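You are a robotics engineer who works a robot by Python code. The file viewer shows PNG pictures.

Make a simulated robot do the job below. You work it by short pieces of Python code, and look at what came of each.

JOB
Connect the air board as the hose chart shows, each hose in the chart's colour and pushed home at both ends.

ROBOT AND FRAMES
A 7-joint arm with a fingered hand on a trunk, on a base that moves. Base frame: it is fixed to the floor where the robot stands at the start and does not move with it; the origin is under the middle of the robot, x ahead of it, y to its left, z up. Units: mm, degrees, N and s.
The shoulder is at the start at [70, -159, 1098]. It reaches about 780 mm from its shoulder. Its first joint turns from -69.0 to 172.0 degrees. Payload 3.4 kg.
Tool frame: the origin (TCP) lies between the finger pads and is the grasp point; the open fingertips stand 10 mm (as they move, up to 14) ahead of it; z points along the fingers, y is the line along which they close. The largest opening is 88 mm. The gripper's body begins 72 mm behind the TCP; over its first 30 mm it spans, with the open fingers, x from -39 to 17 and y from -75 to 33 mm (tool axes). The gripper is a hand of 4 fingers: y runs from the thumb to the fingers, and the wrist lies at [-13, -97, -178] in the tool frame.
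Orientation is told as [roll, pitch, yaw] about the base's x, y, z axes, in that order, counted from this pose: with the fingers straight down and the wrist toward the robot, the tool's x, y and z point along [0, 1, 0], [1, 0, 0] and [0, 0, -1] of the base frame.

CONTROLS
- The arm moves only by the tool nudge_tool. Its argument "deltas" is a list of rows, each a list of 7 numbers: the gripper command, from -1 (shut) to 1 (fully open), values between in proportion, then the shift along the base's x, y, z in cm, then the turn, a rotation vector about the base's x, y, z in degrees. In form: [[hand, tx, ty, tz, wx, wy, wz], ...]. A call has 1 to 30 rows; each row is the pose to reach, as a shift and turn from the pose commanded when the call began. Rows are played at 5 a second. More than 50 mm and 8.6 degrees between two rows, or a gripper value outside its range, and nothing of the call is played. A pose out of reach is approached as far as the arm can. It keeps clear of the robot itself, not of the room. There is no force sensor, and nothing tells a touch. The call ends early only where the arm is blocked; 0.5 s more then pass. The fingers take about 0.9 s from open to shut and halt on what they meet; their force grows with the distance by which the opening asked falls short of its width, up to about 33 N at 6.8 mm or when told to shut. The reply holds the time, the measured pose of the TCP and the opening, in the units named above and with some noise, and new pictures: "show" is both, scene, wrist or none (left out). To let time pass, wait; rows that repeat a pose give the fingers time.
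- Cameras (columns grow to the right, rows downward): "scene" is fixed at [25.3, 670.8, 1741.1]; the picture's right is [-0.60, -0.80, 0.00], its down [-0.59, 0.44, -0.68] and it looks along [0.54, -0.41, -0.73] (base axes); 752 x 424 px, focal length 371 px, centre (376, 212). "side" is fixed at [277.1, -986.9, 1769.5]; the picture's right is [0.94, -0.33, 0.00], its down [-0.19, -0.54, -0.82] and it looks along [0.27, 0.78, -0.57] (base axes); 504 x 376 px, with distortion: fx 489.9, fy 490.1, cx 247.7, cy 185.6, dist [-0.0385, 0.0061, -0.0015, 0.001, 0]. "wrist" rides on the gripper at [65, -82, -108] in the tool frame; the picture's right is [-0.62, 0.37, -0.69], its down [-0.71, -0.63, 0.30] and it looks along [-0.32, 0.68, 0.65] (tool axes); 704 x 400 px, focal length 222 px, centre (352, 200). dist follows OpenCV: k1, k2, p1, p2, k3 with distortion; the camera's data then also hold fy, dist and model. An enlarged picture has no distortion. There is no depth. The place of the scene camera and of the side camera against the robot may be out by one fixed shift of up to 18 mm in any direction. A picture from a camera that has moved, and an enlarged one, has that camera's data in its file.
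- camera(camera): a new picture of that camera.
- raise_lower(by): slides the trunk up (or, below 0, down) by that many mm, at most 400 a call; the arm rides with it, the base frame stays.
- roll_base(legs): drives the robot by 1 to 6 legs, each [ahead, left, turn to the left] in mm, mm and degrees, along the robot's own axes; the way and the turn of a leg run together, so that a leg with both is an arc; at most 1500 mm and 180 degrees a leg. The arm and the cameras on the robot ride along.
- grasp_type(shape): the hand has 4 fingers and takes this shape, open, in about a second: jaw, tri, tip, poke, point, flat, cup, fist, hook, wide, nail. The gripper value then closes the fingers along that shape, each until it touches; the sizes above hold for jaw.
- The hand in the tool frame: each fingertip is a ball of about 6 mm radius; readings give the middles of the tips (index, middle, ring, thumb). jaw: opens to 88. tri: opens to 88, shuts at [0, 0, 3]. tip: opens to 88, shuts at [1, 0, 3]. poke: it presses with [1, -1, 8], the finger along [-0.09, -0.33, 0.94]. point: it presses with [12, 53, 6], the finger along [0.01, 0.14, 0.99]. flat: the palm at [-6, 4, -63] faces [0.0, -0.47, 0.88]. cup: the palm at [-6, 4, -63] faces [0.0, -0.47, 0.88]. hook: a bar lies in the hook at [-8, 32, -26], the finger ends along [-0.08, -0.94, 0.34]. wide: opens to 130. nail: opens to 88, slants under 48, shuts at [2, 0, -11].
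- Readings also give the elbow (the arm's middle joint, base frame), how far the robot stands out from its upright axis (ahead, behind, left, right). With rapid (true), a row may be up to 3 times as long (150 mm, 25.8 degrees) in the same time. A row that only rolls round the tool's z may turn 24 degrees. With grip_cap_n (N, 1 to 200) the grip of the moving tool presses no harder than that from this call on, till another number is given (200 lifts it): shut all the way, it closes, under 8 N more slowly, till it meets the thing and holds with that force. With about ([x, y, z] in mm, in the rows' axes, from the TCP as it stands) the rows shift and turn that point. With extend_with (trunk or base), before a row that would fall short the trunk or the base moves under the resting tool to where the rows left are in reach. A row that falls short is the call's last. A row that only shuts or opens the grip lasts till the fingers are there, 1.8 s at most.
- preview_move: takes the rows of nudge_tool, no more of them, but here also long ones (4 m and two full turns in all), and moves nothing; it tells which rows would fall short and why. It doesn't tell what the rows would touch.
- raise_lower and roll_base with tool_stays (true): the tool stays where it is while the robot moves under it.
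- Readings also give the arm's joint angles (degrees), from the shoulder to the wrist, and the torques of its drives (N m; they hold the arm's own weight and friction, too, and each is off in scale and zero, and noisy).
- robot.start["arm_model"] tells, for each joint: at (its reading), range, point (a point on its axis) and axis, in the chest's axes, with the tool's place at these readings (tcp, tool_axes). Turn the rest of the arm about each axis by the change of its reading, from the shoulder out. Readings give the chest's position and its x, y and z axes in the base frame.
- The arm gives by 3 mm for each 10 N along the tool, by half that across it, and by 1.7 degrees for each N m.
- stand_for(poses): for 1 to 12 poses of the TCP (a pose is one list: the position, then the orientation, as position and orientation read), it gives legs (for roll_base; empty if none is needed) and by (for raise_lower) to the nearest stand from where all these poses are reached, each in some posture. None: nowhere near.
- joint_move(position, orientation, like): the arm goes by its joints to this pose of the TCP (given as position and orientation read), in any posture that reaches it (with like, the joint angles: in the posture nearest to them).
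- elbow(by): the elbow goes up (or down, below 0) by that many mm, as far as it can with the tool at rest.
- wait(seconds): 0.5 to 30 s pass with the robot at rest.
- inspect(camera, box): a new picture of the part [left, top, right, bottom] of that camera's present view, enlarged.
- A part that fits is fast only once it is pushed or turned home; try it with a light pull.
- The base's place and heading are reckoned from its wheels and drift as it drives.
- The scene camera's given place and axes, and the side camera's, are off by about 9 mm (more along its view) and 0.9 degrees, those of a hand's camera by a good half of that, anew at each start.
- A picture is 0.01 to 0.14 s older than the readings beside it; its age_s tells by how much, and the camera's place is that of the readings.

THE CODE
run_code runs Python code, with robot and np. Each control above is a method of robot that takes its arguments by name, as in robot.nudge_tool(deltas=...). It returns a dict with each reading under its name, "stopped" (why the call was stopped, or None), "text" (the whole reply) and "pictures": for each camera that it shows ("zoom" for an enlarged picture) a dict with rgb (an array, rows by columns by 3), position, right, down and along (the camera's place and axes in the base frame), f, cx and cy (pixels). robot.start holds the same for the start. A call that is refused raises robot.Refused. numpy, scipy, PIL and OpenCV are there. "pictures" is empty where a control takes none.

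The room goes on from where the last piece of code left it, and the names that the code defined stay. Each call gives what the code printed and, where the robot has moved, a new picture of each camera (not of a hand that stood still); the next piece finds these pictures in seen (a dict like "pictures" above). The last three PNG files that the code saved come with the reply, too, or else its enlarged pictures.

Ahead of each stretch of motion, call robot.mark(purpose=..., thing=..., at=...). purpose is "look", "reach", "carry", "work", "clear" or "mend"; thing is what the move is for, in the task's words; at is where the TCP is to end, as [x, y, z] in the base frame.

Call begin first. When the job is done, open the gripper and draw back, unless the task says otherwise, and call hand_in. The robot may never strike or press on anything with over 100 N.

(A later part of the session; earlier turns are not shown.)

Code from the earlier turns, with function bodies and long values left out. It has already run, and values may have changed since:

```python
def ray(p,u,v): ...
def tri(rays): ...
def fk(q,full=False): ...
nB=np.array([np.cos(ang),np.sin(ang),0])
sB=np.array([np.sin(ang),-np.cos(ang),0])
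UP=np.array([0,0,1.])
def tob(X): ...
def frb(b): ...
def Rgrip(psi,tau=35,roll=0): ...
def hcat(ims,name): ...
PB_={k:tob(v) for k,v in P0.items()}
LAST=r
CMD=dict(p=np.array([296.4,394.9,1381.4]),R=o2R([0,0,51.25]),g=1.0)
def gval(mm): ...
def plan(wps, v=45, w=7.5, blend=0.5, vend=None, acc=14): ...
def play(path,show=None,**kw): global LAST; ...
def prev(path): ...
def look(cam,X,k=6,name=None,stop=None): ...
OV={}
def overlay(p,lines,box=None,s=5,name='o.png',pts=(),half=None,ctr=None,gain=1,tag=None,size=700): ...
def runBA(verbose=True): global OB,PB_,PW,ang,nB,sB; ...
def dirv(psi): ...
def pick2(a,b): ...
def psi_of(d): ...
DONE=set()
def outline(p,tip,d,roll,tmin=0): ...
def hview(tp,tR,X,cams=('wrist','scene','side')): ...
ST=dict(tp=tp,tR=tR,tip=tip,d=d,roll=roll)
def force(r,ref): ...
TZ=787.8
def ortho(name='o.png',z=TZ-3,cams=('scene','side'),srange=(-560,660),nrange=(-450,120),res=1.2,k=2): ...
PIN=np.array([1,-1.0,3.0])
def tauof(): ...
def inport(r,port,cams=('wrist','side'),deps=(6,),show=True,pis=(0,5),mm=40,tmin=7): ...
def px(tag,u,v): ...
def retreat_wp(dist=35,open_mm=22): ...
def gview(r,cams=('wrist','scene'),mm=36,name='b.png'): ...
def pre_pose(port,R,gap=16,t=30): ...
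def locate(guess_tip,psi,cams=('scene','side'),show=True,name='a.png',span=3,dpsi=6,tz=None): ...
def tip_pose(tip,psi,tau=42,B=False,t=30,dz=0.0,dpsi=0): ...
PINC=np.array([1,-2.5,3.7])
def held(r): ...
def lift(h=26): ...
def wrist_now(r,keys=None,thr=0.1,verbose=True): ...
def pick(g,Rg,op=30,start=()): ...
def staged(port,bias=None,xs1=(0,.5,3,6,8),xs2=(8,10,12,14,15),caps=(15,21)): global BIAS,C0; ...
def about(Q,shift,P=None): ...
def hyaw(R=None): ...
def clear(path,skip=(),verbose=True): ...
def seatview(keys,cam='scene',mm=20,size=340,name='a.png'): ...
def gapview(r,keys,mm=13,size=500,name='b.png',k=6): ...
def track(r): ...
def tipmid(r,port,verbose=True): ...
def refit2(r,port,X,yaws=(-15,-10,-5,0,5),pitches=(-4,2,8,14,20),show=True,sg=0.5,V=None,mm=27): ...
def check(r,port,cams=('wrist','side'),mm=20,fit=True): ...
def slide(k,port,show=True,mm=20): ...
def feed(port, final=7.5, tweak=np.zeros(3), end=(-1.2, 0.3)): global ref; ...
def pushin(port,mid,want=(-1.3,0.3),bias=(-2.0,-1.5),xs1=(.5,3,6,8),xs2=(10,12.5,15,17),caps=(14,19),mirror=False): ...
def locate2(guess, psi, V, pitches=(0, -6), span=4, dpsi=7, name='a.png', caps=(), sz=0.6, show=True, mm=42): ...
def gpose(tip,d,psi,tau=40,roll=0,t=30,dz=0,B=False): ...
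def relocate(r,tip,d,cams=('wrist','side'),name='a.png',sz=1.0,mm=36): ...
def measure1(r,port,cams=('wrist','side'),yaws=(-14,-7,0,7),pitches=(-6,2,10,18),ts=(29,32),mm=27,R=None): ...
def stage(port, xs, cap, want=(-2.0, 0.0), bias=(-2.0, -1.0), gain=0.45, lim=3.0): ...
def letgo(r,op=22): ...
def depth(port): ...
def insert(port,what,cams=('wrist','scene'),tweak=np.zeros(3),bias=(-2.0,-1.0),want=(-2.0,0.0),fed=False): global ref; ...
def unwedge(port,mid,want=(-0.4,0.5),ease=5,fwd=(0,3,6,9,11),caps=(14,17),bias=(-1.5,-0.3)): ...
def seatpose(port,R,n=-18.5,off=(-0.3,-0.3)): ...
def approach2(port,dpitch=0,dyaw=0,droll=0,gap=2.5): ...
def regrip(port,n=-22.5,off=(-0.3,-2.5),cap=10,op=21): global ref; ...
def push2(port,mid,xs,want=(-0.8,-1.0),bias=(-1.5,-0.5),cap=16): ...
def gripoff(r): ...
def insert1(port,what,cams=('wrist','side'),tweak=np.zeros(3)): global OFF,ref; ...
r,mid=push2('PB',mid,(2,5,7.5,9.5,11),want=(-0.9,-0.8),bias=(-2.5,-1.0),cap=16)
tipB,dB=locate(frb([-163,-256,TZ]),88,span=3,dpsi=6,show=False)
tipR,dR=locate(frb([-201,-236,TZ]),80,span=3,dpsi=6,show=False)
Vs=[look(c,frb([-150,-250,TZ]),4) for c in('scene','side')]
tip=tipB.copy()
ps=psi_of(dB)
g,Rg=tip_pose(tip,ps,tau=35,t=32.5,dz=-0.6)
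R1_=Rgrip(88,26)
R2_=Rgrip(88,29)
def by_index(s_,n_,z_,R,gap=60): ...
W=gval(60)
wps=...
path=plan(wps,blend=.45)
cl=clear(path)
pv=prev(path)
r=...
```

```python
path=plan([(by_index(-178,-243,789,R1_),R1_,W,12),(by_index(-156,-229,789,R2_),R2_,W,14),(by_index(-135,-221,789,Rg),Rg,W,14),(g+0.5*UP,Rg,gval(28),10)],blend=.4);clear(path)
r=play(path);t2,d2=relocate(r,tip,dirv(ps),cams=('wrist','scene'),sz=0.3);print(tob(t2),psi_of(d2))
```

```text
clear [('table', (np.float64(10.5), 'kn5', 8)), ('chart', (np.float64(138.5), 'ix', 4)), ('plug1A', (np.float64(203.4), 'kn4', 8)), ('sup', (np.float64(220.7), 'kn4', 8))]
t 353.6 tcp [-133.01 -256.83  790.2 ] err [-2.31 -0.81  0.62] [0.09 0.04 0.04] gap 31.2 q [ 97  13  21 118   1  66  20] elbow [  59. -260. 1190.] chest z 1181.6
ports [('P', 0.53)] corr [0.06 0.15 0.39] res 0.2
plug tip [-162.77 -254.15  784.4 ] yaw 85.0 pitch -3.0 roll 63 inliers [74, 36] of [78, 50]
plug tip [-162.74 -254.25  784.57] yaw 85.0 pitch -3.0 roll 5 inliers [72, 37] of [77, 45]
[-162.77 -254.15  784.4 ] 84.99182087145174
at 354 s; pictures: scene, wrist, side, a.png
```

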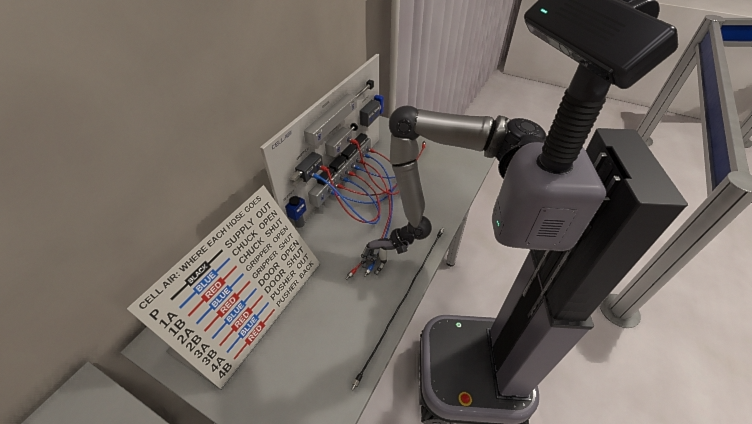

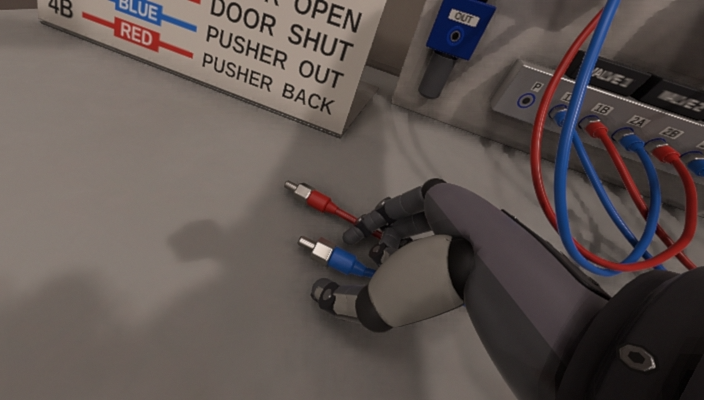

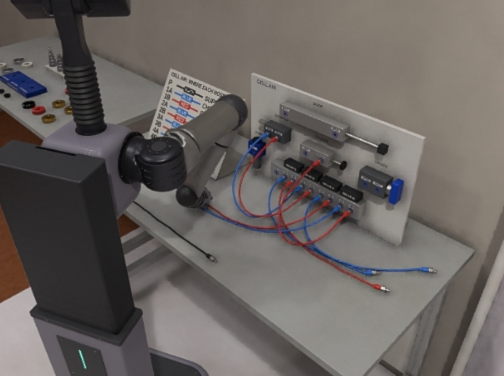

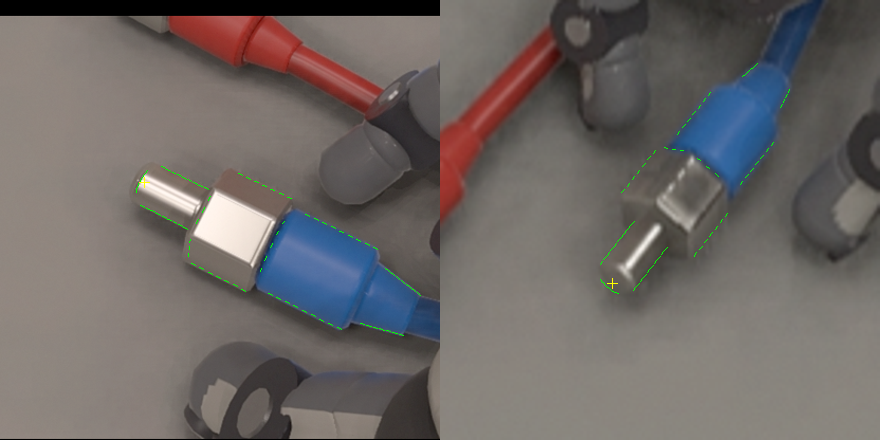

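```python
p_=CMD['p']+2.0*sB-1.2*UP
r=play([(p_,Rg,gval(26)),(p_,Rg,-1),(p_,Rg,-1),(p_,Rg,-1)],grip_cap_n=8);print(r['fingertips'],held(r))
tp,tR=wrist_now(r);print('tips z',(tp+np.array(r['fingertips'])@tR.T)[[0,3],2])
if held(r):
    Rp=Rgrip(0,35,-8);pp_=pre_pose('PO',Rp,18,32)
    robot.mark(purpose='carry',thing='blue hose to PUSHER OUT',at=pp_.tolist())
    r=lift(28)
    path=plan([(frb([-50,-275,880]),Rgrip(55,35,-2),-1),(frb([50,-215,950]),Rgrip(12,35,-5),-1),(frb([112,-110,980]),Rgrip(-2,35,-8),-1),(pp_,Rp,-1,18)],v=28,w=6.5);cl=clear(path);pv=prev(path)
```

```text
t 355.0 tcp [-129.26 -256.22  789.1 ] err [-0.56 -0.2   0.72] [0.09 0.04 0.04] gap 15.4 q [ 97  13  20 118   1  66  20] elbow [  58. -261. 1191.] chest z 1181.6
[[1.6, 10.0, 2.5], [-7.4, -1.7, -47.0], [-20.9, -3.6, -53.5], [1.4, -13.6, 1.6]] True
ports [('P', 0.53)] corr [0.02 0.04 0.13] res 0.1
tips z [788.07 788.68]
t 356.3 tcp [-128.85 -257.87  815.7 ] err [-0.14 -1.85 -0.68] [ 0.04 -0.09 -0.06] gap 14.7 q [103  14  21 123   2  66  19] elbow [  66. -259. 1215.] chest z 1181.6
[1.5, 9.1, 2.6] [0.0, -12.9, 2.7] True
clear [('plugPB', (np.float64(38.6), 'ix', 21)), ('table', (np.float64(41.3), 'kn5', 0)), ('door', (np.float64(49.4), 'cam', 21)), ('push', (np.float64(57.4), 'ix', 21))]
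22 rows; every row is in reach
fingertips at the last pose, as now bent (base frame): [[853.0, 168.0, 978.0], [815.0, 168.0, 1011.0], [800.0, 164.0, 1009.0], [842.0, 188.0, 975.0]]
at 356 s; pictures: scene, wrist, side, 1747_zoom.png
```

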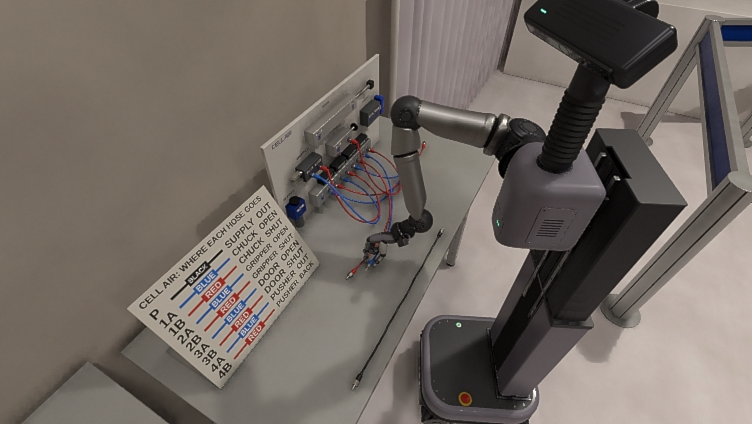

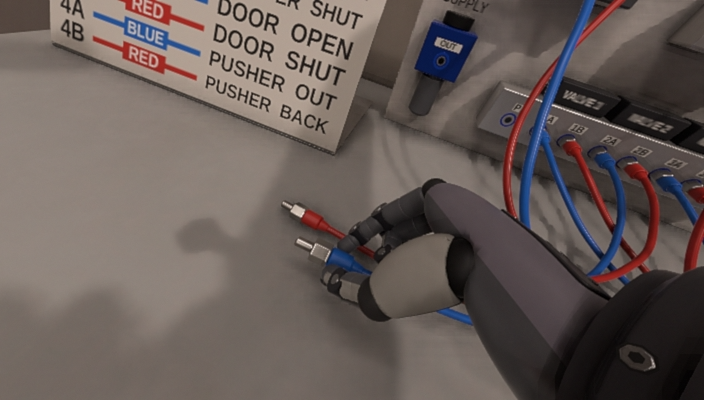

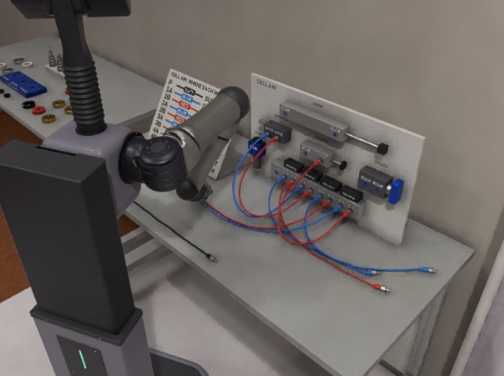

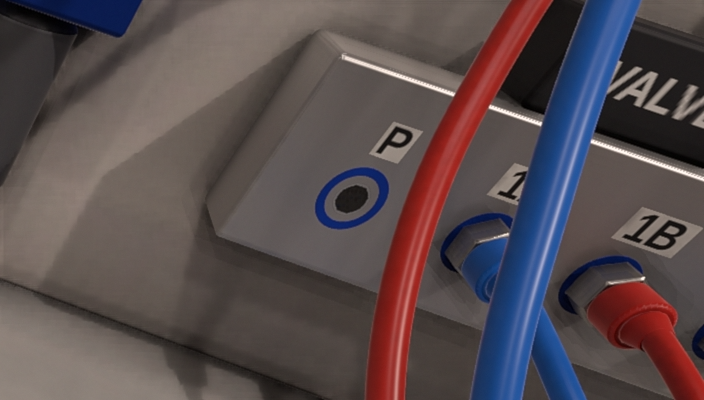

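```python
r=play(path);print(held(r),r['fingertips'])
measure1(r,'PO',cams=('wrist','side'),pitches=(-6,2,10,18),yaws=(-10,-3,4,11),ts=(30,33))
```

```text
t 361.2 tcp [118.15 -53.03 978.1 ] err [-0.9  -0.09 -0.76] [-0.09  0.18 -0.07] gap 13.3 q [123  42  29 104  66  90   3] elbow [ 205. -280. 1282.] chest z 1182.3
True [[1.2, 8.8, 2.7], [-7.2, -2.3, -46.4], [-20.7, -5.3, -52.9], [1.0, -13.3, 2.1]]
ports [('PO', 0.5), ('DO', 0.48), ('CO', 0.14), ('CS', 0.13)] corr [-0.68 -0.74 -0.54] res 0.2
plug tip [127.15 -20.57 976.91] yaw -24.1 pitch -3.0 roll -4 inliers [42, 6] of [51, 6]
plug tip [123.13 -21.46 981.27] yaw -14.4 pitch 9.5 roll -6 inliers [42, 4] of [53, 4]
t 31.5 off [ 3.55 -2.21 -2.58] radial-10.8 [-2.16  1.58 -2.22] tau 35.0 | tip - port (s,n,z) [ 10.23 -20.57   0.84]
at 361 s; pictures: scene, wrist, side, b.png
```

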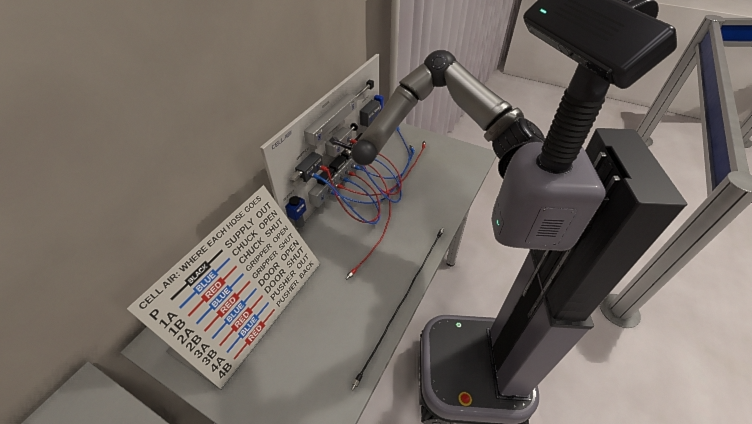

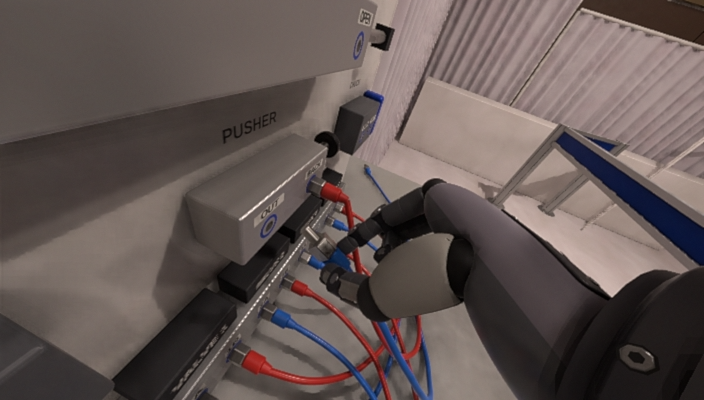

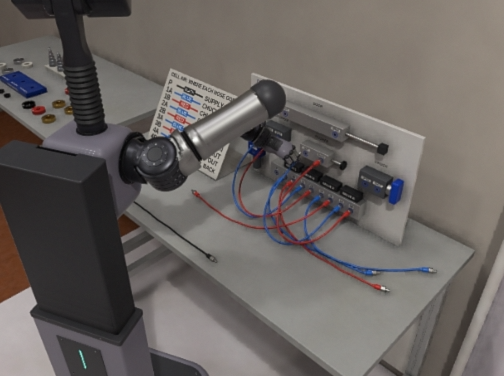

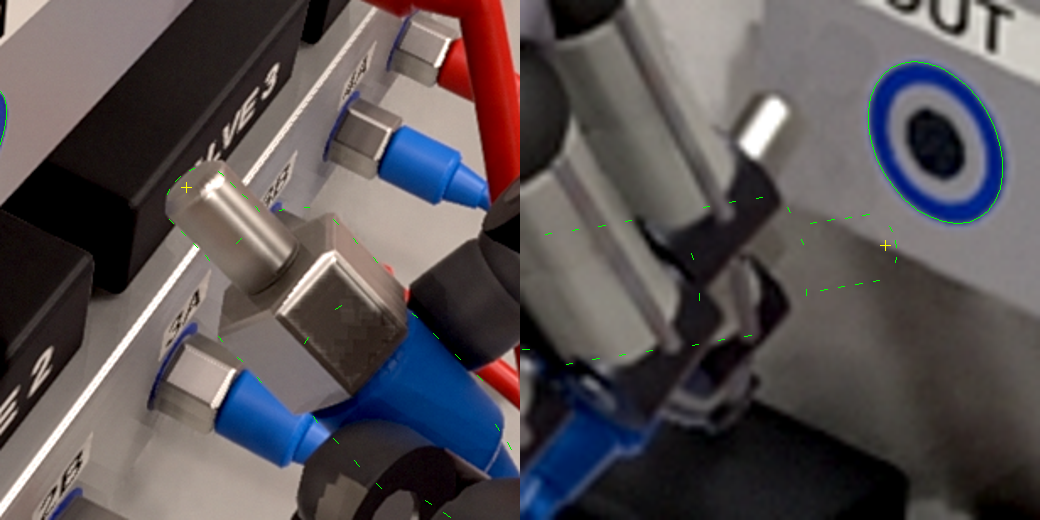

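```python
X,e=pick2(('v0',193,185),('v1',784,110));print(e,tob(X)-PB_['PO'])
refit2(r,'PO',X,yaws=(-10,-3,4),pitches=(24,30,36,42),sg=1.0);gripoff(r)
```

```text
[0.07352984978919395, 0.07352984978909065] [ -0.45 -25.18  14.45]
plug tip [115.94 -24.91 991.2 ] yaw 4.4 pitch 35.8 roll 57 inliers [53, 11] of [56, 11]
plug tip [115.4  -25.12 991.83] yaw 5.4 pitch 36.7 roll -3 inliers [54, 10] of [56, 11]
t 30.5 off [0.03 0.54 1.83] radial-10.8 [0.45 0.18 2.04] tau 35.0 | tip - port (s,n,z) [ -0.98 -24.91  15.12]
axis - fingertip middle (s,z) [ 0.64 -2.47] t 30.4
at 361 s; pictures: b.png
```

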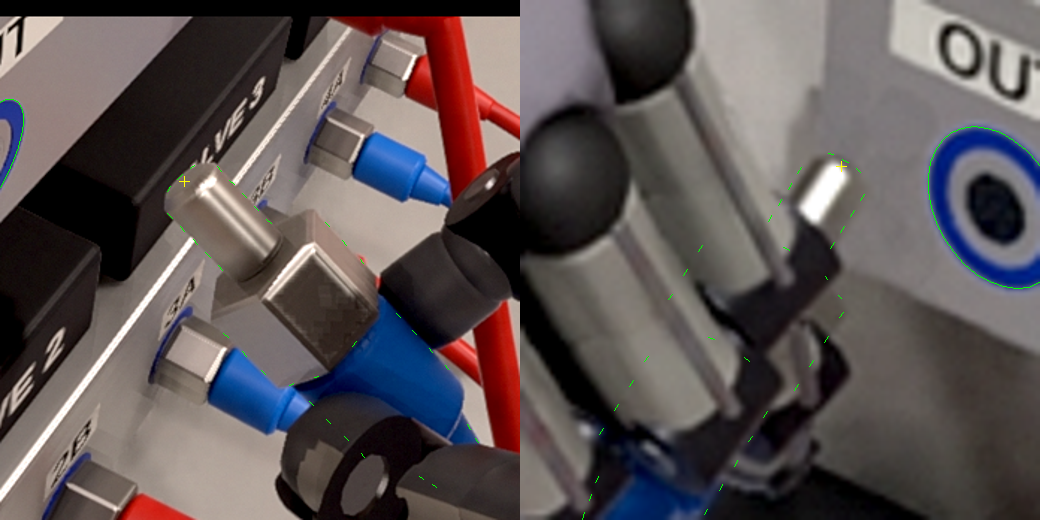

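```python
r=approach2('PO',gap=3.0);print(r['fingertips']);check(r,'PO',cams=('wrist','side'));gripoff(r)
```

```text
clear [('door', (np.float64(11.4), 'cam', 6)), ('push', (np.float64(18.9), 'ix', 6)), ('plugPB', (np.float64(22.2), 'kn2', 6)), ('board', (np.float64(47.4), 'cam', 6))]
t 362.8 tcp [120.62 -30.29 961.4 ] err [ 0.35  0.73 -0.16] [ 0.14  0.18 -0.05] gap 13.3 q [119  40  30  98  66  86   2] elbow [ 194. -272. 1269.] chest z 1182.3
[[1.2, 8.8, 2.7], [-7.2, -2.3, -46.4], [-20.7, -5.3, -52.9], [1.0, -13.3, 2.1]]
tracked [-0.33 -2.89 -0.9 ] [-0.55  1.19]
plug tip [116.62  -2.84 975.16] yaw 3.8 pitch 35.3 roll 55 inliers [54, 13] of [55, 13]
plug tip [116.66  -2.81 975.12] yaw 3.7 pitch 35.2 roll 55 inliers [54, 12] of [55, 13]
fitted  [-0.3  -2.84 -0.91] [-0.49  1.11]
axis - fingertip middle (s,z) [ 0.42 -2.29] t 30.5
at 363 s; pictures: scene, wrist, side, b.png
```

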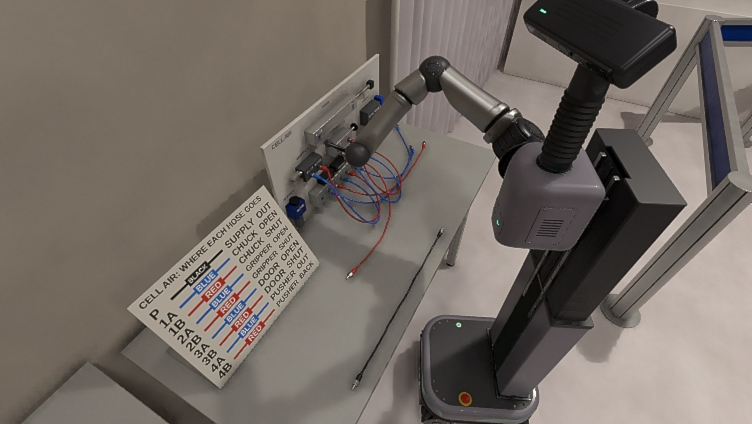

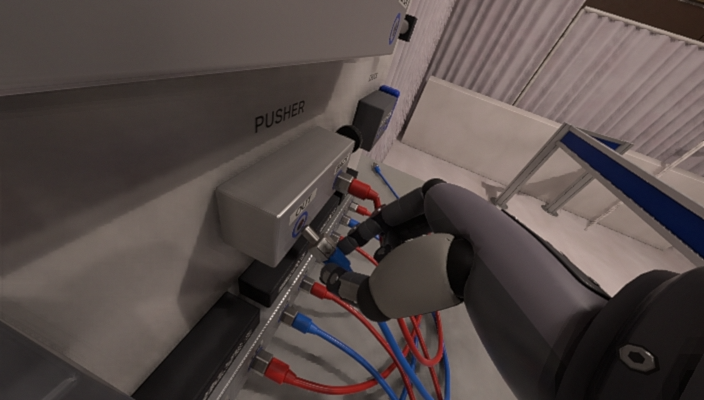

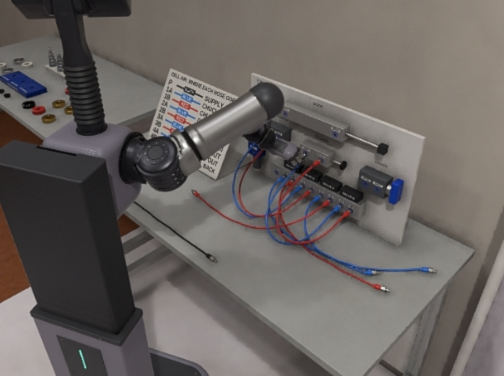

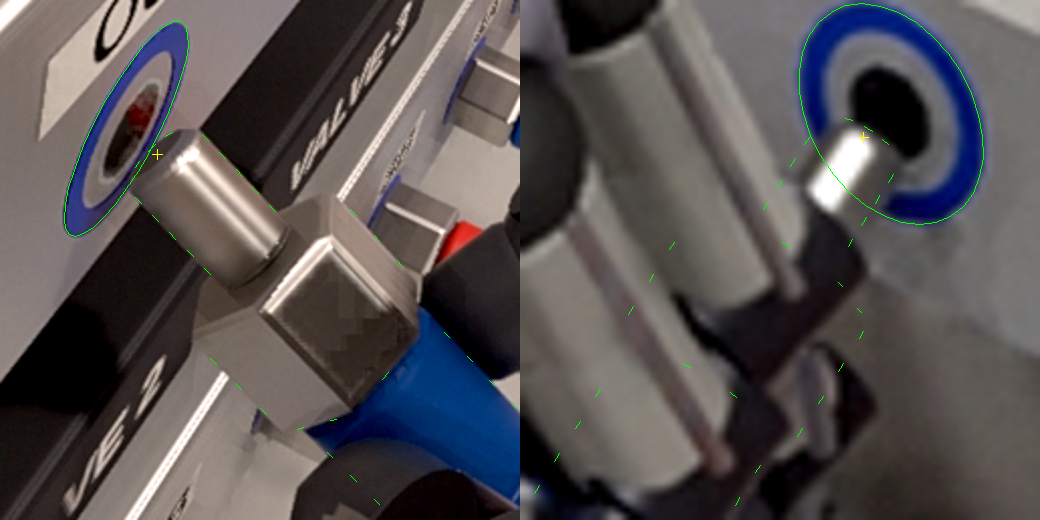

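```python
def feed_steps(port,steps,tweak=np.zeros(3)):
    tip,d=ST['tip'],ST['d'];m=ST['tp']+ST['tR']@PINC;t=(tip-m)@d;m0=tip-t*d;out=[]
    for dp,k in steps:
        dk=d*k+nB*(1-k);dk/=np.linalg.norm(dk);out.append((CMD['p']+(PW[port]-(t-dp)*dk-m0)+tweak,CMD['R'],-1.0))
    return out
robot.mark(purpose='work',thing='blue hose into PUSHER OUT',at=(CMD['p']+10*nB+17*UP).tolist())
ref=dict(r);r=play(feed_steps('PO',[(-2,1),(.5,1),(2.8,1),(3.8,.82),(4.4,.62),(5,.42),(5.7,.22),(6.5,.05),(7,0)],tweak=-0.2*UP));print(force(r,ref),r['fingertips'])
inport(r,'PO',cams=('wrist','side'),deps=(2,3.5,5),pis=(0,6,14),mm=30,tmin=4);gripoff(r)
```

```text
t 365.2 tcp [120.1  -26.59 978.2 ] err [ 1.19  0.28 -1.76] [ 0.14  0.18 -0.05] gap 0.2 q [121  40  30  98  67  87  -1] elbow [ 197. -276. 1276.] chest z 1182.3
[-0.96 -1.51  1.21] [[2.6, 1.1, 3.5], [-6.9, -3.0, -45.4], [-20.6, -5.9, -51.2], [-1.2, -5.9, 2.9]]
ports [('PO', 0.38), ('DO', 0.3)] corr [-0.08 -0.31 -0.15] res 0.1
plug tip [116.88   0.63 975.98] yaw 1.3 pitch 8.9 roll 23 inliers [23, 16] of [24, 19]
plug tip [116.9    0.91 977.62] yaw 0.5 pitch 7.7 roll -1 inliers [22, 16] of [29, 18]
tips rel port [  3.72 -22.55   2.07] [ -2.99 -26.    -0.54] tool err [ 0.44  0.19 -0.59]
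axis - fingertip middle (s,z) [ 0.13 -4.63] t 24.5
at 365 s; pictures: scene, wrist, side, b.png
```

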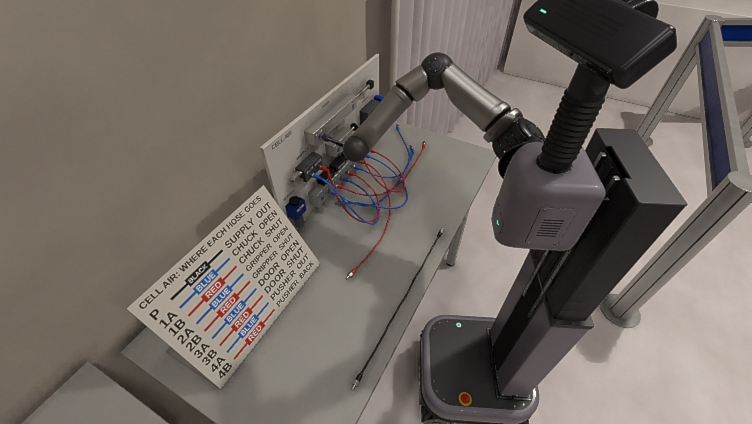

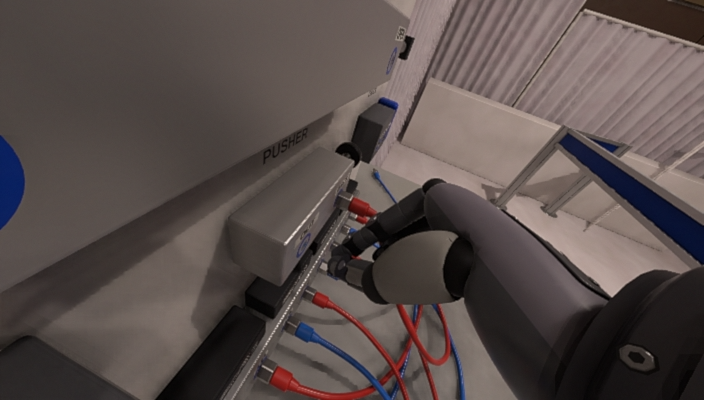

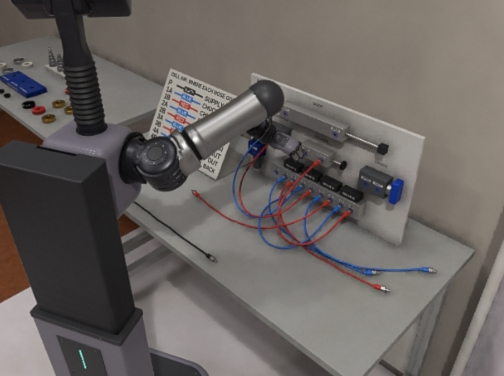

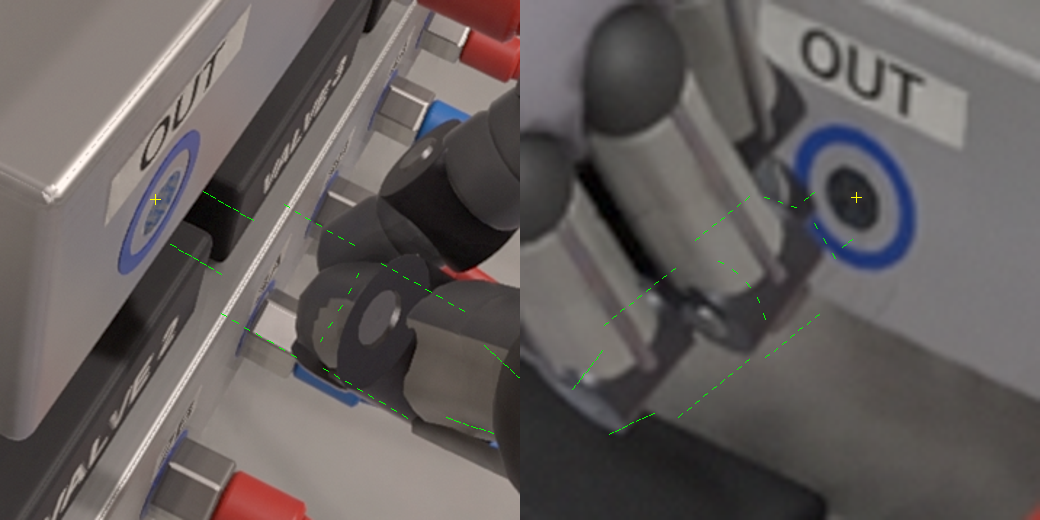

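```python
C=frb([150,-100,820])
ims=[]
for c,k in(('scene',4),('side',3)):
    p=look(c,C,k);OV[c]=([0,0,p['rgb'].shape[1],p['rgb'].shape[0]],1,p)
    ims.append(overlay(p,[],name=None,ctr=C,half=170*p['f']/((C-p['position'])@p['along']),gain=1.3,size=760,tag='v%d'%len(ims)))
hcat(ims,'a.png')
```

```text
at 365 s; pictures: a.png
```

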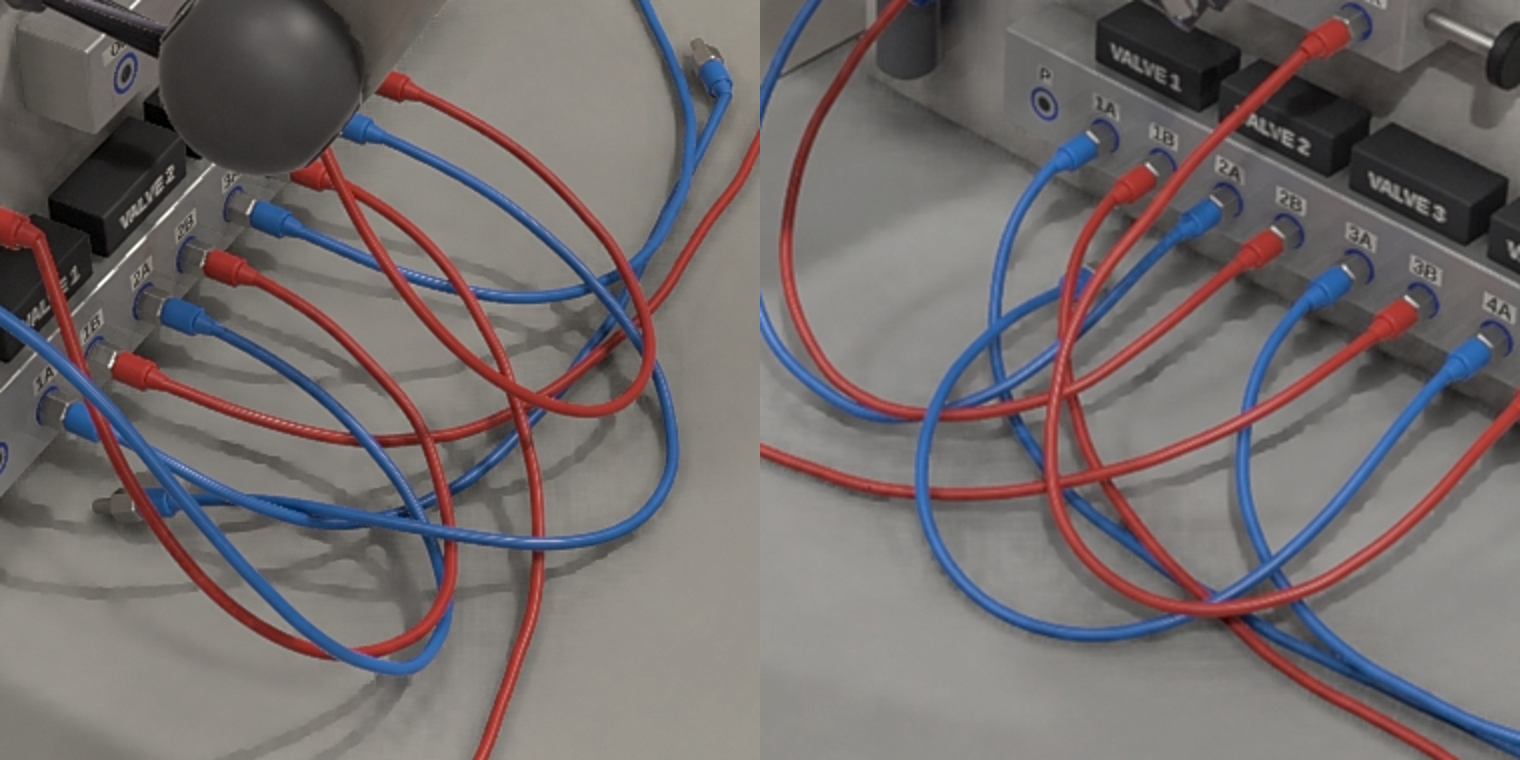

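```python
from scipy.interpolate import splprep,splev
def trace(A,B,ta='v0',tb='v1',n=30):
    def dense(P,m):
        tck,u=splprep(np.array(P,float).T,s=0,k=min(3,len(P)-1));return np.array(splev(np.linspace(0,1,m),tck)).T
    RA=[ray(OV[ta][2],*px(ta,*p)) for p in dense(A,n)];RB=[ray(OV[tb][2],*px(tb,*p)) for p in dense(B,400)]
    Cst=np.zeros((n,400));XX=np.zeros((n,400,3))
    for i,a in enumerate(RA):
        for j,b in enumerate(RB):
            X,e=tri([a,b]);Cst[i,j]=e[0];XX[i,j]=X
    D=Cst.copy();bk=np.zeros((n,400),int)
    for i in range(1,n):
        for j in range(400):
            lo=max(0,j-45);k=lo+int(np.argmin(D[i-1,lo:j+1]+0.002*(j-np.arange(lo,j+1)-400/n)**2));D[i,j]+=D[i-1,k]+0.002*(j-k-400/n)**2;bk[i,j]=k
    j=int(np.argmin(D[-1]));out=[]
    for i in range(n-1,-1,-1): out.append(np.r_[tob(XX[i,j]),Cst[i,j]]);j=bk[i,j]
    return np.array(out[::-1])
HB=trace([(375,132),(450,165),(540,230),(610,305),(660,385),(672,440),(660,495),(610,533),(540,544),(470,537),(400,524),(320,510),(250,502),(200,499),(170,501)],
 [(1450,375),(1400,440),(1330,515),(1260,577),(1190,618),(1120,634),(1040,627),(975,595),(935,545),(922,480),(932,410),(960,360),(1010,320),(1050,298),(1075,285)])
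print(np.round(HB,1))
HR=trace([(335,180),(400,220),(460,290),(505,370),(530,460),(538,540),(528,620),(505,700),(483,758)],[(1380,335),(1320,380),(1240,420),(1150,460),(1050,486),(950,493),(870,483),(765,450)],n=16);print(np.round(HR,1))
```

```text
[[ 267.5  -32.2  851.     1.4]
 [ 270.5  -47.4  848.9    0.2]
 [ 272.4  -63.1  844.9    0.1]
 [ 273.2  -78.8  839.9    0.1]
 [ 273.2  -94.1  834.5    0.1]
 [ 272.2 -109.4  828.3    0.1]
 [ 270.4 -124.1  821.7    0.2]
 [ 267.5 -138.7  814.4    0.1]
 [ 263.6 -153.2  807.3    0.2]
 [ 258.3 -167.5  800.5    0.2]
 [ 251.1 -181.5  794.7    0.1]
 [ 240.9 -195.1  789.9    0.2]
 [ 226.7 -207.9  786.3    0.1]
 [ 209.5 -218.2  783.7    0. ]
 [ 188.1 -225.7  783.6    0.1]
 [ 168.5 -225.8  782.9    0. ]
 [ 142.1 -223.5  793.3    0. ]
 [ 127.7 -214.3  795.     0.1]
 [ 114.9 -203.7  799.3    0. ]
 [ 104.  -192.2  804.4    0.1]
 [  95.1 -180.   808.9    0.1]
 [  88.  -167.1  812.4    0. ]
 [  82.4 -153.7  814.6    0.2]
 [  77.9 -139.4  815.6    0.2]
 [  74.6 -124.2  815.     0. ]
 [  71.7 -108.8  812.9    0.2]
 [  69.4  -92.4  810.     0.2]
 [  66.9  -76.1  806.2    0.2]
 [  63.9  -60.1  801.9    0.2]
 [  60.2  -43.9  796.4    0.2]]
[[ 228.8  -32.3  851.1    0.4]
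 [ 228.5  -53.2  847.9    0.1]
 [ 224.   -73.4  843.3    0.2]
 [ 216.1  -93.2  837.8    0.1]
 [ 206.6 -112.2  831.4    0.2]
 [ 196.4 -129.6  824.2    0.1]
 [ 184.4 -145.7  816.9    0.1]
 [ 170.  -160.3  809.8    0.1]
 [ 153.8 -173.7  803.3    0. ]
 [ 136.1 -186.2  797.8    0.1]
 [ 116.3 -197.6  793.5    0.1]
 [  95.5 -206.3  789.8    0. ]
 [  73.5 -213.6  787.4    0. ]
 [  50.8 -219.8  786.2    0.1]
 [  32.  -221.8  781.7    1.8]
 [  21.4 -216.9  768.9    6.5]]
at 365 s; pictures: none, as the robot has not moved
```

```python
H2B=trace([(255,277),(320,322),(385,385),(430,450),(449,530),(442,600),(400,643),(330,652),(260,625),(190,562),(130,480),(90,400),(45,255)],
 [(1245,262),(1190,310),(1120,360),(1060,398),(980,413),(900,412),(840,385),(800,320),(787,230),(800,140),(840,65),(895,8)],n=22)
H2A=trace([(210,328),(280,365),(350,425),(405,490),(437,560),(443,620),(420,662),(380,668),(320,635),(240,560),(160,470),(80,385),(5,320)],
 [(1185,232),(1130,280),(1070,335),(1000,385),(930,412),(870,412),(810,380),(765,320)],n=22)
Gp=np.array([101,-188,805.6])
for nm,H in(('2B',H2B),('2A',H2A),('R2',HR)):
    H_=H[H[:,3]<1.5];j=np.argmin(np.linalg.norm(H_[:,:3]-Gp,axis=1));print(nm,np.round(H_[max(0,j-2):j+3],0).tolist())
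Rg=Rgrip(38,30);g=frb(Gp)-Rg@PIN
wps=[(CMD['p']-35*nB+10*UP,CMD['R'],gval(16),25),(frb([108,-150,965]),Rgrip(8,30,-4),gval(18),40),(g+50*UP-12*nB,Rg,gval(18),35),(g+10*UP,Rg,gval(18),20)]
path=plan(wps);clear(path);prev(path)
p2=plan(wps+[(g,Rg,0),(frb([118,-240,850]),Rgrip(42,30),-1),(frb([132,-275,945]),Rgrip(75,30),-1),(frb([150,-305,900]),Rgrip(98,30),-1),(frb([152,-318,800]),Rgrip(92,30),-1)]);prev(p2)
```

```text
2B [[127.0, -138.0, 815.0, 0.0], [109.0, -155.0, 810.0, 0.0], [88.0, -169.0, 805.0, 0.0], [63.0, -179.0, 802.0, 0.0], [29.0, -183.0, 813.0, 0.0]]
2A [[114.0, -95.0, 833.0, 0.0], [111.0, -114.0, 825.0, 0.0], [105.0, -132.0, 816.0, 0.0], [60.0, -94.0, 764.0, 0.0]]
R2 [[154.0, -174.0, 803.0, 0.0], [136.0, -186.0, 798.0, 0.0], [116.0, -198.0, 794.0, 0.0], [96.0, -206.0, 790.0, 0.0], [74.0, -214.0, 787.0, 0.0]]
clear [('door', (np.float64(31.0), 'cam', 0)), ('plugPB', (np.float64(33.5), 'kn2', 0)), ('push', (np.float64(39.7), 'ix', 0)), ('table', (np.float64(42.0), 'kn5', 11))]
12 rows; every row is in reach
fingertips at the last pose, as now bent (base frame): [[720.0, 132.0, 816.0], [702.0, 106.0, 853.0], [693.0, 94.0, 851.0], [713.0, 133.0, 814.0]]
26 rows; would fall short: row 16, 17, 18, 19, 20, 21, 22, 23, 24 (row 16: joint 4 at its end (1 is at the shoulder); short by 12.0 mm and 3.0 degrees; another posture of the arm reaches the last pose; with extend_with the robot looks for a place from which the rows are in reach)
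fingertips at the last pose, as now bent (base frame): [[623.0, 34.0, 798.0], [634.0, 3.0, 835.0], [638.0, -11.0, 833.0], [618.0, 28.0, 796.0]]
at 365 s; pictures: scene, wrist, side
```

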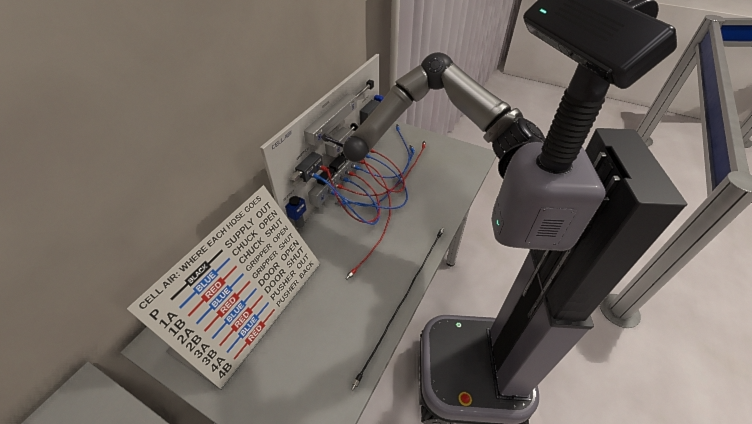

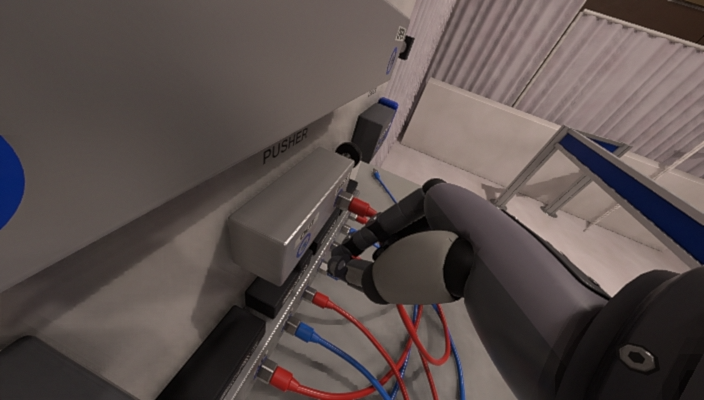

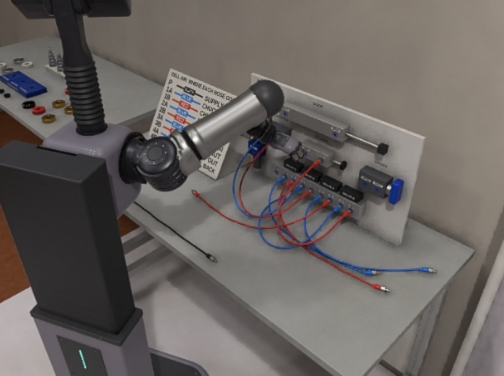

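```python
q=np.array(LAST['joint angles']);p,R,pts,axs=fk(q,True);Rc=np.array(LAST['chest axes']).T;cp=np.array(LAST['chest position'])
SH=cp+Rc@pts[1];print('shoulder',tob(SH),'wrist',tob(cp+Rc@pts[5]),[ (j['range']) for j in robot.start['arm_model']['joints']] if 'joints' in robot.start['arm_model'] else robot.start['arm_model'].keys())
def wd(pb,R): return np.linalg.norm(frb(pb)+R@np.array([-13,-97,-178])-SH)
for pb,R in(([118,-240,850],Rgrip(42,30)),([132,-275,945],Rgrip(75,30)),([152,-318,800],Rgrip(92,30)),([240,-340,800],Rgrip(92,30)),([240,-340,800],Rgrip(92,50)),([120,-290,860],Rgrip(70,45)),([120,-290,860],Rgrip(70,45,-20)),([80,-300,860],Rgrip(100,45,-20)),([50,-285,900],Rgrip(18,40,-2)),([55,-245,880],Rgrip(3,38,-2))): print(pb,round(wd(pb,R)))
print(np.linalg.norm(cp+Rc@pts[5]-SH),q)
```

```text
shoulder [ 130.35 -530.99 1182.34] wrist [   4.7  -137.46 1104.67] dict_keys(['at', 'range', 'point', 'axis', 'slides', 'tcp', 'tool_axes'])
[118, -240, 850] 240
[132, -275, 945] 179
[152, -318, 800] 292
[240, -340, 800] 332
[240, -340, 800] 392
[120, -290, 860] 245
[120, -290, 860] 266
[80, -300, 860] 295
[50, -285, 900] 231
[55, -245, 880] 292
420.3490283995899 [121.4  40.4  29.8  97.5  66.7  86.9  -0.8]
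at 365 s; pictures: none, as the robot has not moved
```

```python
Rg=Rgrip(38,40);g=frb(Gp)-Rg@PIN
wps=[(CMD['p']-35*nB+10*UP,CMD['R'],gval(14),25),(frb([108,-140,960]),Rgrip(5,36,-6),gval(16),40),(g+50*UP+0*nB,Rgrip(30,40,-4),gval(16),35),(g+14*UP,Rg,gval(16),20)]
path=plan(wps);cl=clear(path);pv=prev(path)
p2=plan(wps+[(g,Rg,0),(frb([108,-245,840]),Rgrip(42,46,-12),-1),(frb([122,-305,858]),Rgrip(65,48,-18),-1),(frb([170,-342,845]),Rgrip(100,48,-15),-1),(frb([220,-348,806]),Rgrip(100,42,-5),-1)]);prev(p2)
if 'every row' in pv['text']:
    robot.mark(purpose='mend',thing='blue 4A hose, fallen among the others',at=g.tolist())
    r=play(path);tp,tR=wrist_now(r);V=hview(tp,tR,frb(Gp),('wrist','scene','side'));f=tp+np.array(r['fingertips'])@tR.T
    hcat([overlay(p,[np.array([frb(h[:3]) for h in HB[15:26]])],name=None,pts=[frb(Gp),f[0],f[3]],ctr=frb(Gp),half=45*p['f']/((frb(Gp)-p['position'])@p['along']),gain=1.4,size=500,tag='v%d'%i) for i,p in enumerate(V)],'b.png')
```

```text
clear [('door', (np.float64(30.9), 'cam', 0)), ('plugPB', (np.float64(33.5), 'kn2', 0)), ('table', (np.float64(38.6), 'kn5', 10)), ('push', (np.float64(39.6), 'ix', 0))]
11 rows; every row is in reach
fingertips at the last pose, as now bent (base frame): [[720.0, 132.0, 820.0], [700.0, 101.0, 851.0], [690.0, 89.0, 846.0], [713.0, 133.0, 818.0]]
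25 rows; every row is in reach
fingertips at the last pose, as now bent (base frame): [[626.0, -40.0, 805.0], [643.0, -76.0, 834.0], [649.0, -89.0, 829.0], [622.0, -46.0, 802.0]]
t 368.1 tcp [ 104.23 -189.45  820.9 ] err [ 0.78  0.06 -0.36] [ 0.13  0.27 -0.24] gap 17.1 q [105  45   8 129   7  80  35] elbow [ 219. -270. 1210.] chest z 1182.6
ports [('P', 0.55)] corr [ 0.12 -0.21 -0.08] res 0.1
at 368 s; pictures: scene, wrist, side, b.png
```

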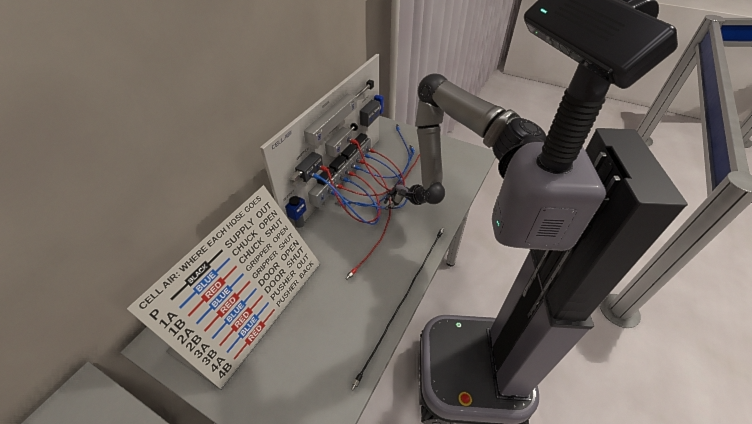

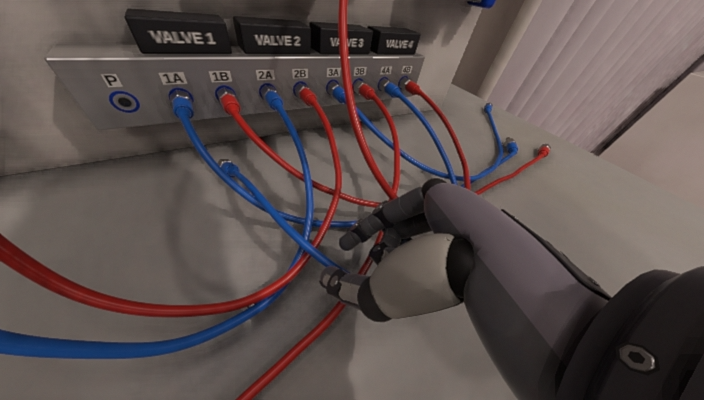

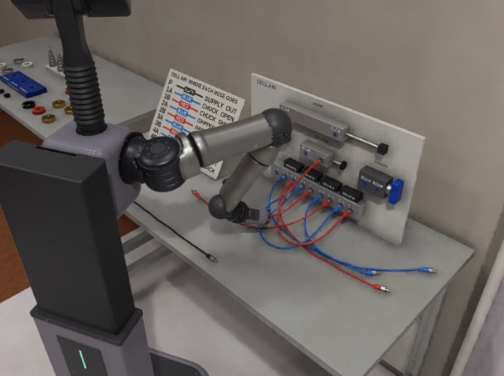

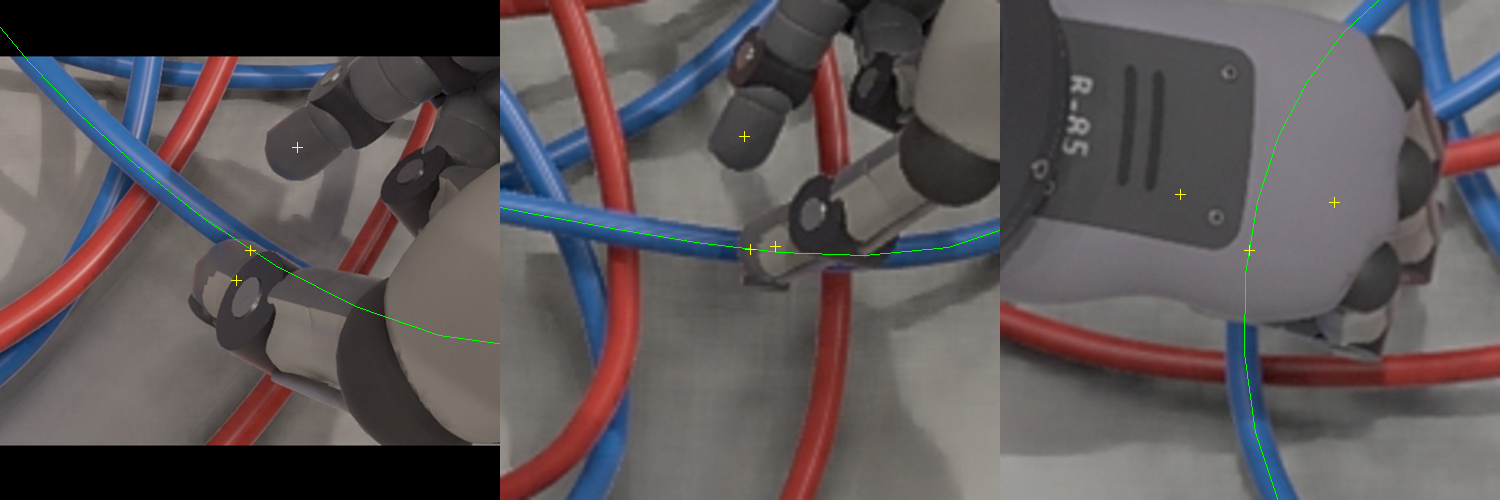

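```python
r=play([(g+6*UP,Rg,gval(16)),(g-1.5*UP,Rg,gval(16))])
r=play([(CMD['p'],Rg,-1)]*2,grip_cap_n=12);f=np.array(r['fingertips']);print(f[0],f[3]);gview(r,cams=('wrist','scene'),mm=30,name='a.png')
if 11<f[0][1]-f[3][1]<20:
    r=play(plan([(frb([108,-245,840]),Rgrip(42,46,-12),-1),(frb([122,-305,858]),Rgrip(65,48,-18),-1)],v=22,w=5));print(r['fingertips'])
```

```text
t 369.2 tcp [ 102.84 -189.33  807.  ] err [-0.6   0.18  1.24] [ 0.27  0.09 -0.24] gap 17.1 q [101  44  10 126   7  80  36] elbow [ 213. -266. 1195.] chest z 1182.6
t 370.9 tcp [ 102.93 -189.37  806.9 ] err [-0.51  0.14  1.14] [ 0.04  0.31 -0.24] gap 0.0 q [101  44  10 126   7  80  36] elbow [ 213. -266. 1195.] chest z 1182.6
[1.4 5.8 4.8] [ 0.4 -8.5  3.4]
tip heights over plug axis [15.71 46.72 16.21]
t 373.9 tcp [ 122.45 -305.1   859.1 ] err [ 0.45 -0.1   1.1 ] [-0.1   0.2   0.03] gap 0.0 q [ 87  49  -7 137 -43 115  24] elbow [ 246. -281. 1145.] chest z 1182.5
[[1.4, 5.8, 4.8], [-6.2, -2.2, -50.0], [-21.9, -2.9, -55.1], [0.4, -8.5, 3.4]]
at 374 s; pictures: scene, wrist, side, a.png
```

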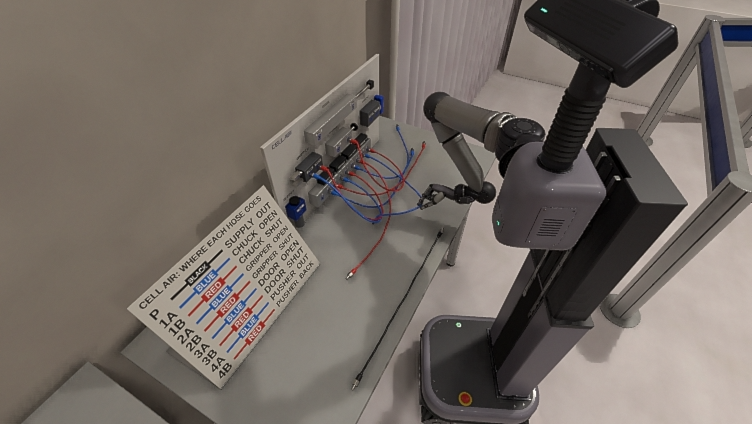

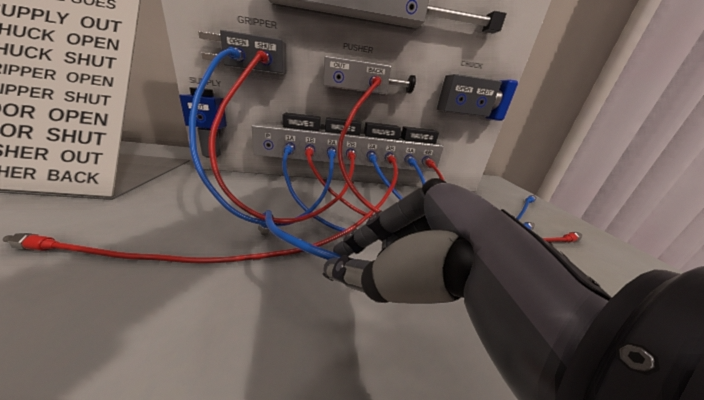

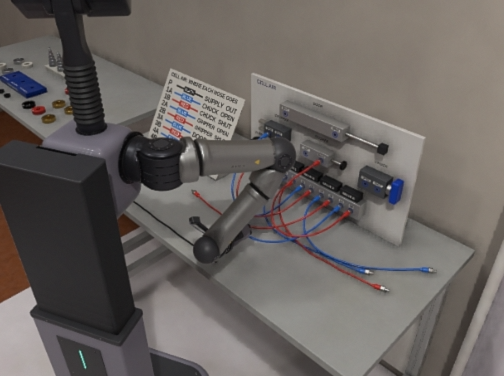

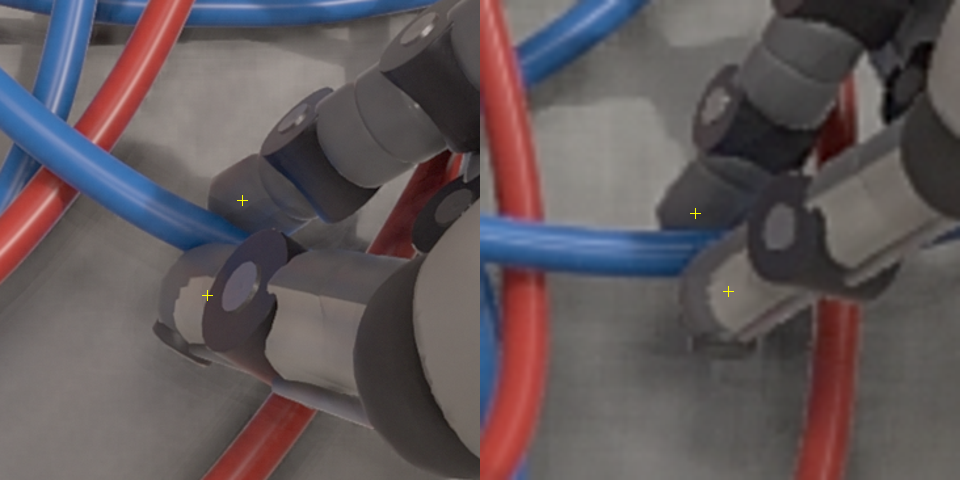

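```python
tp,tR=wrist_now(r);C=frb([50,-180,805]);V=hview(tp,tR,C,('wrist','scene'))
hcat([overlay(p,[],name=None,ctr=C,half=60*p['f']/((C-p['position'])@p['along']),gain=1.4,size=600,tag='v%d'%i) for i,p in enumerate(V)],'b.png')
```

```text
ports [('PO', 0.5), ('P', 0.48), ('CO', 0.42), ('CS', 0.41)] corr [0.43 0.04 0.37] res 0.3
at 374 s; pictures: b.png
```

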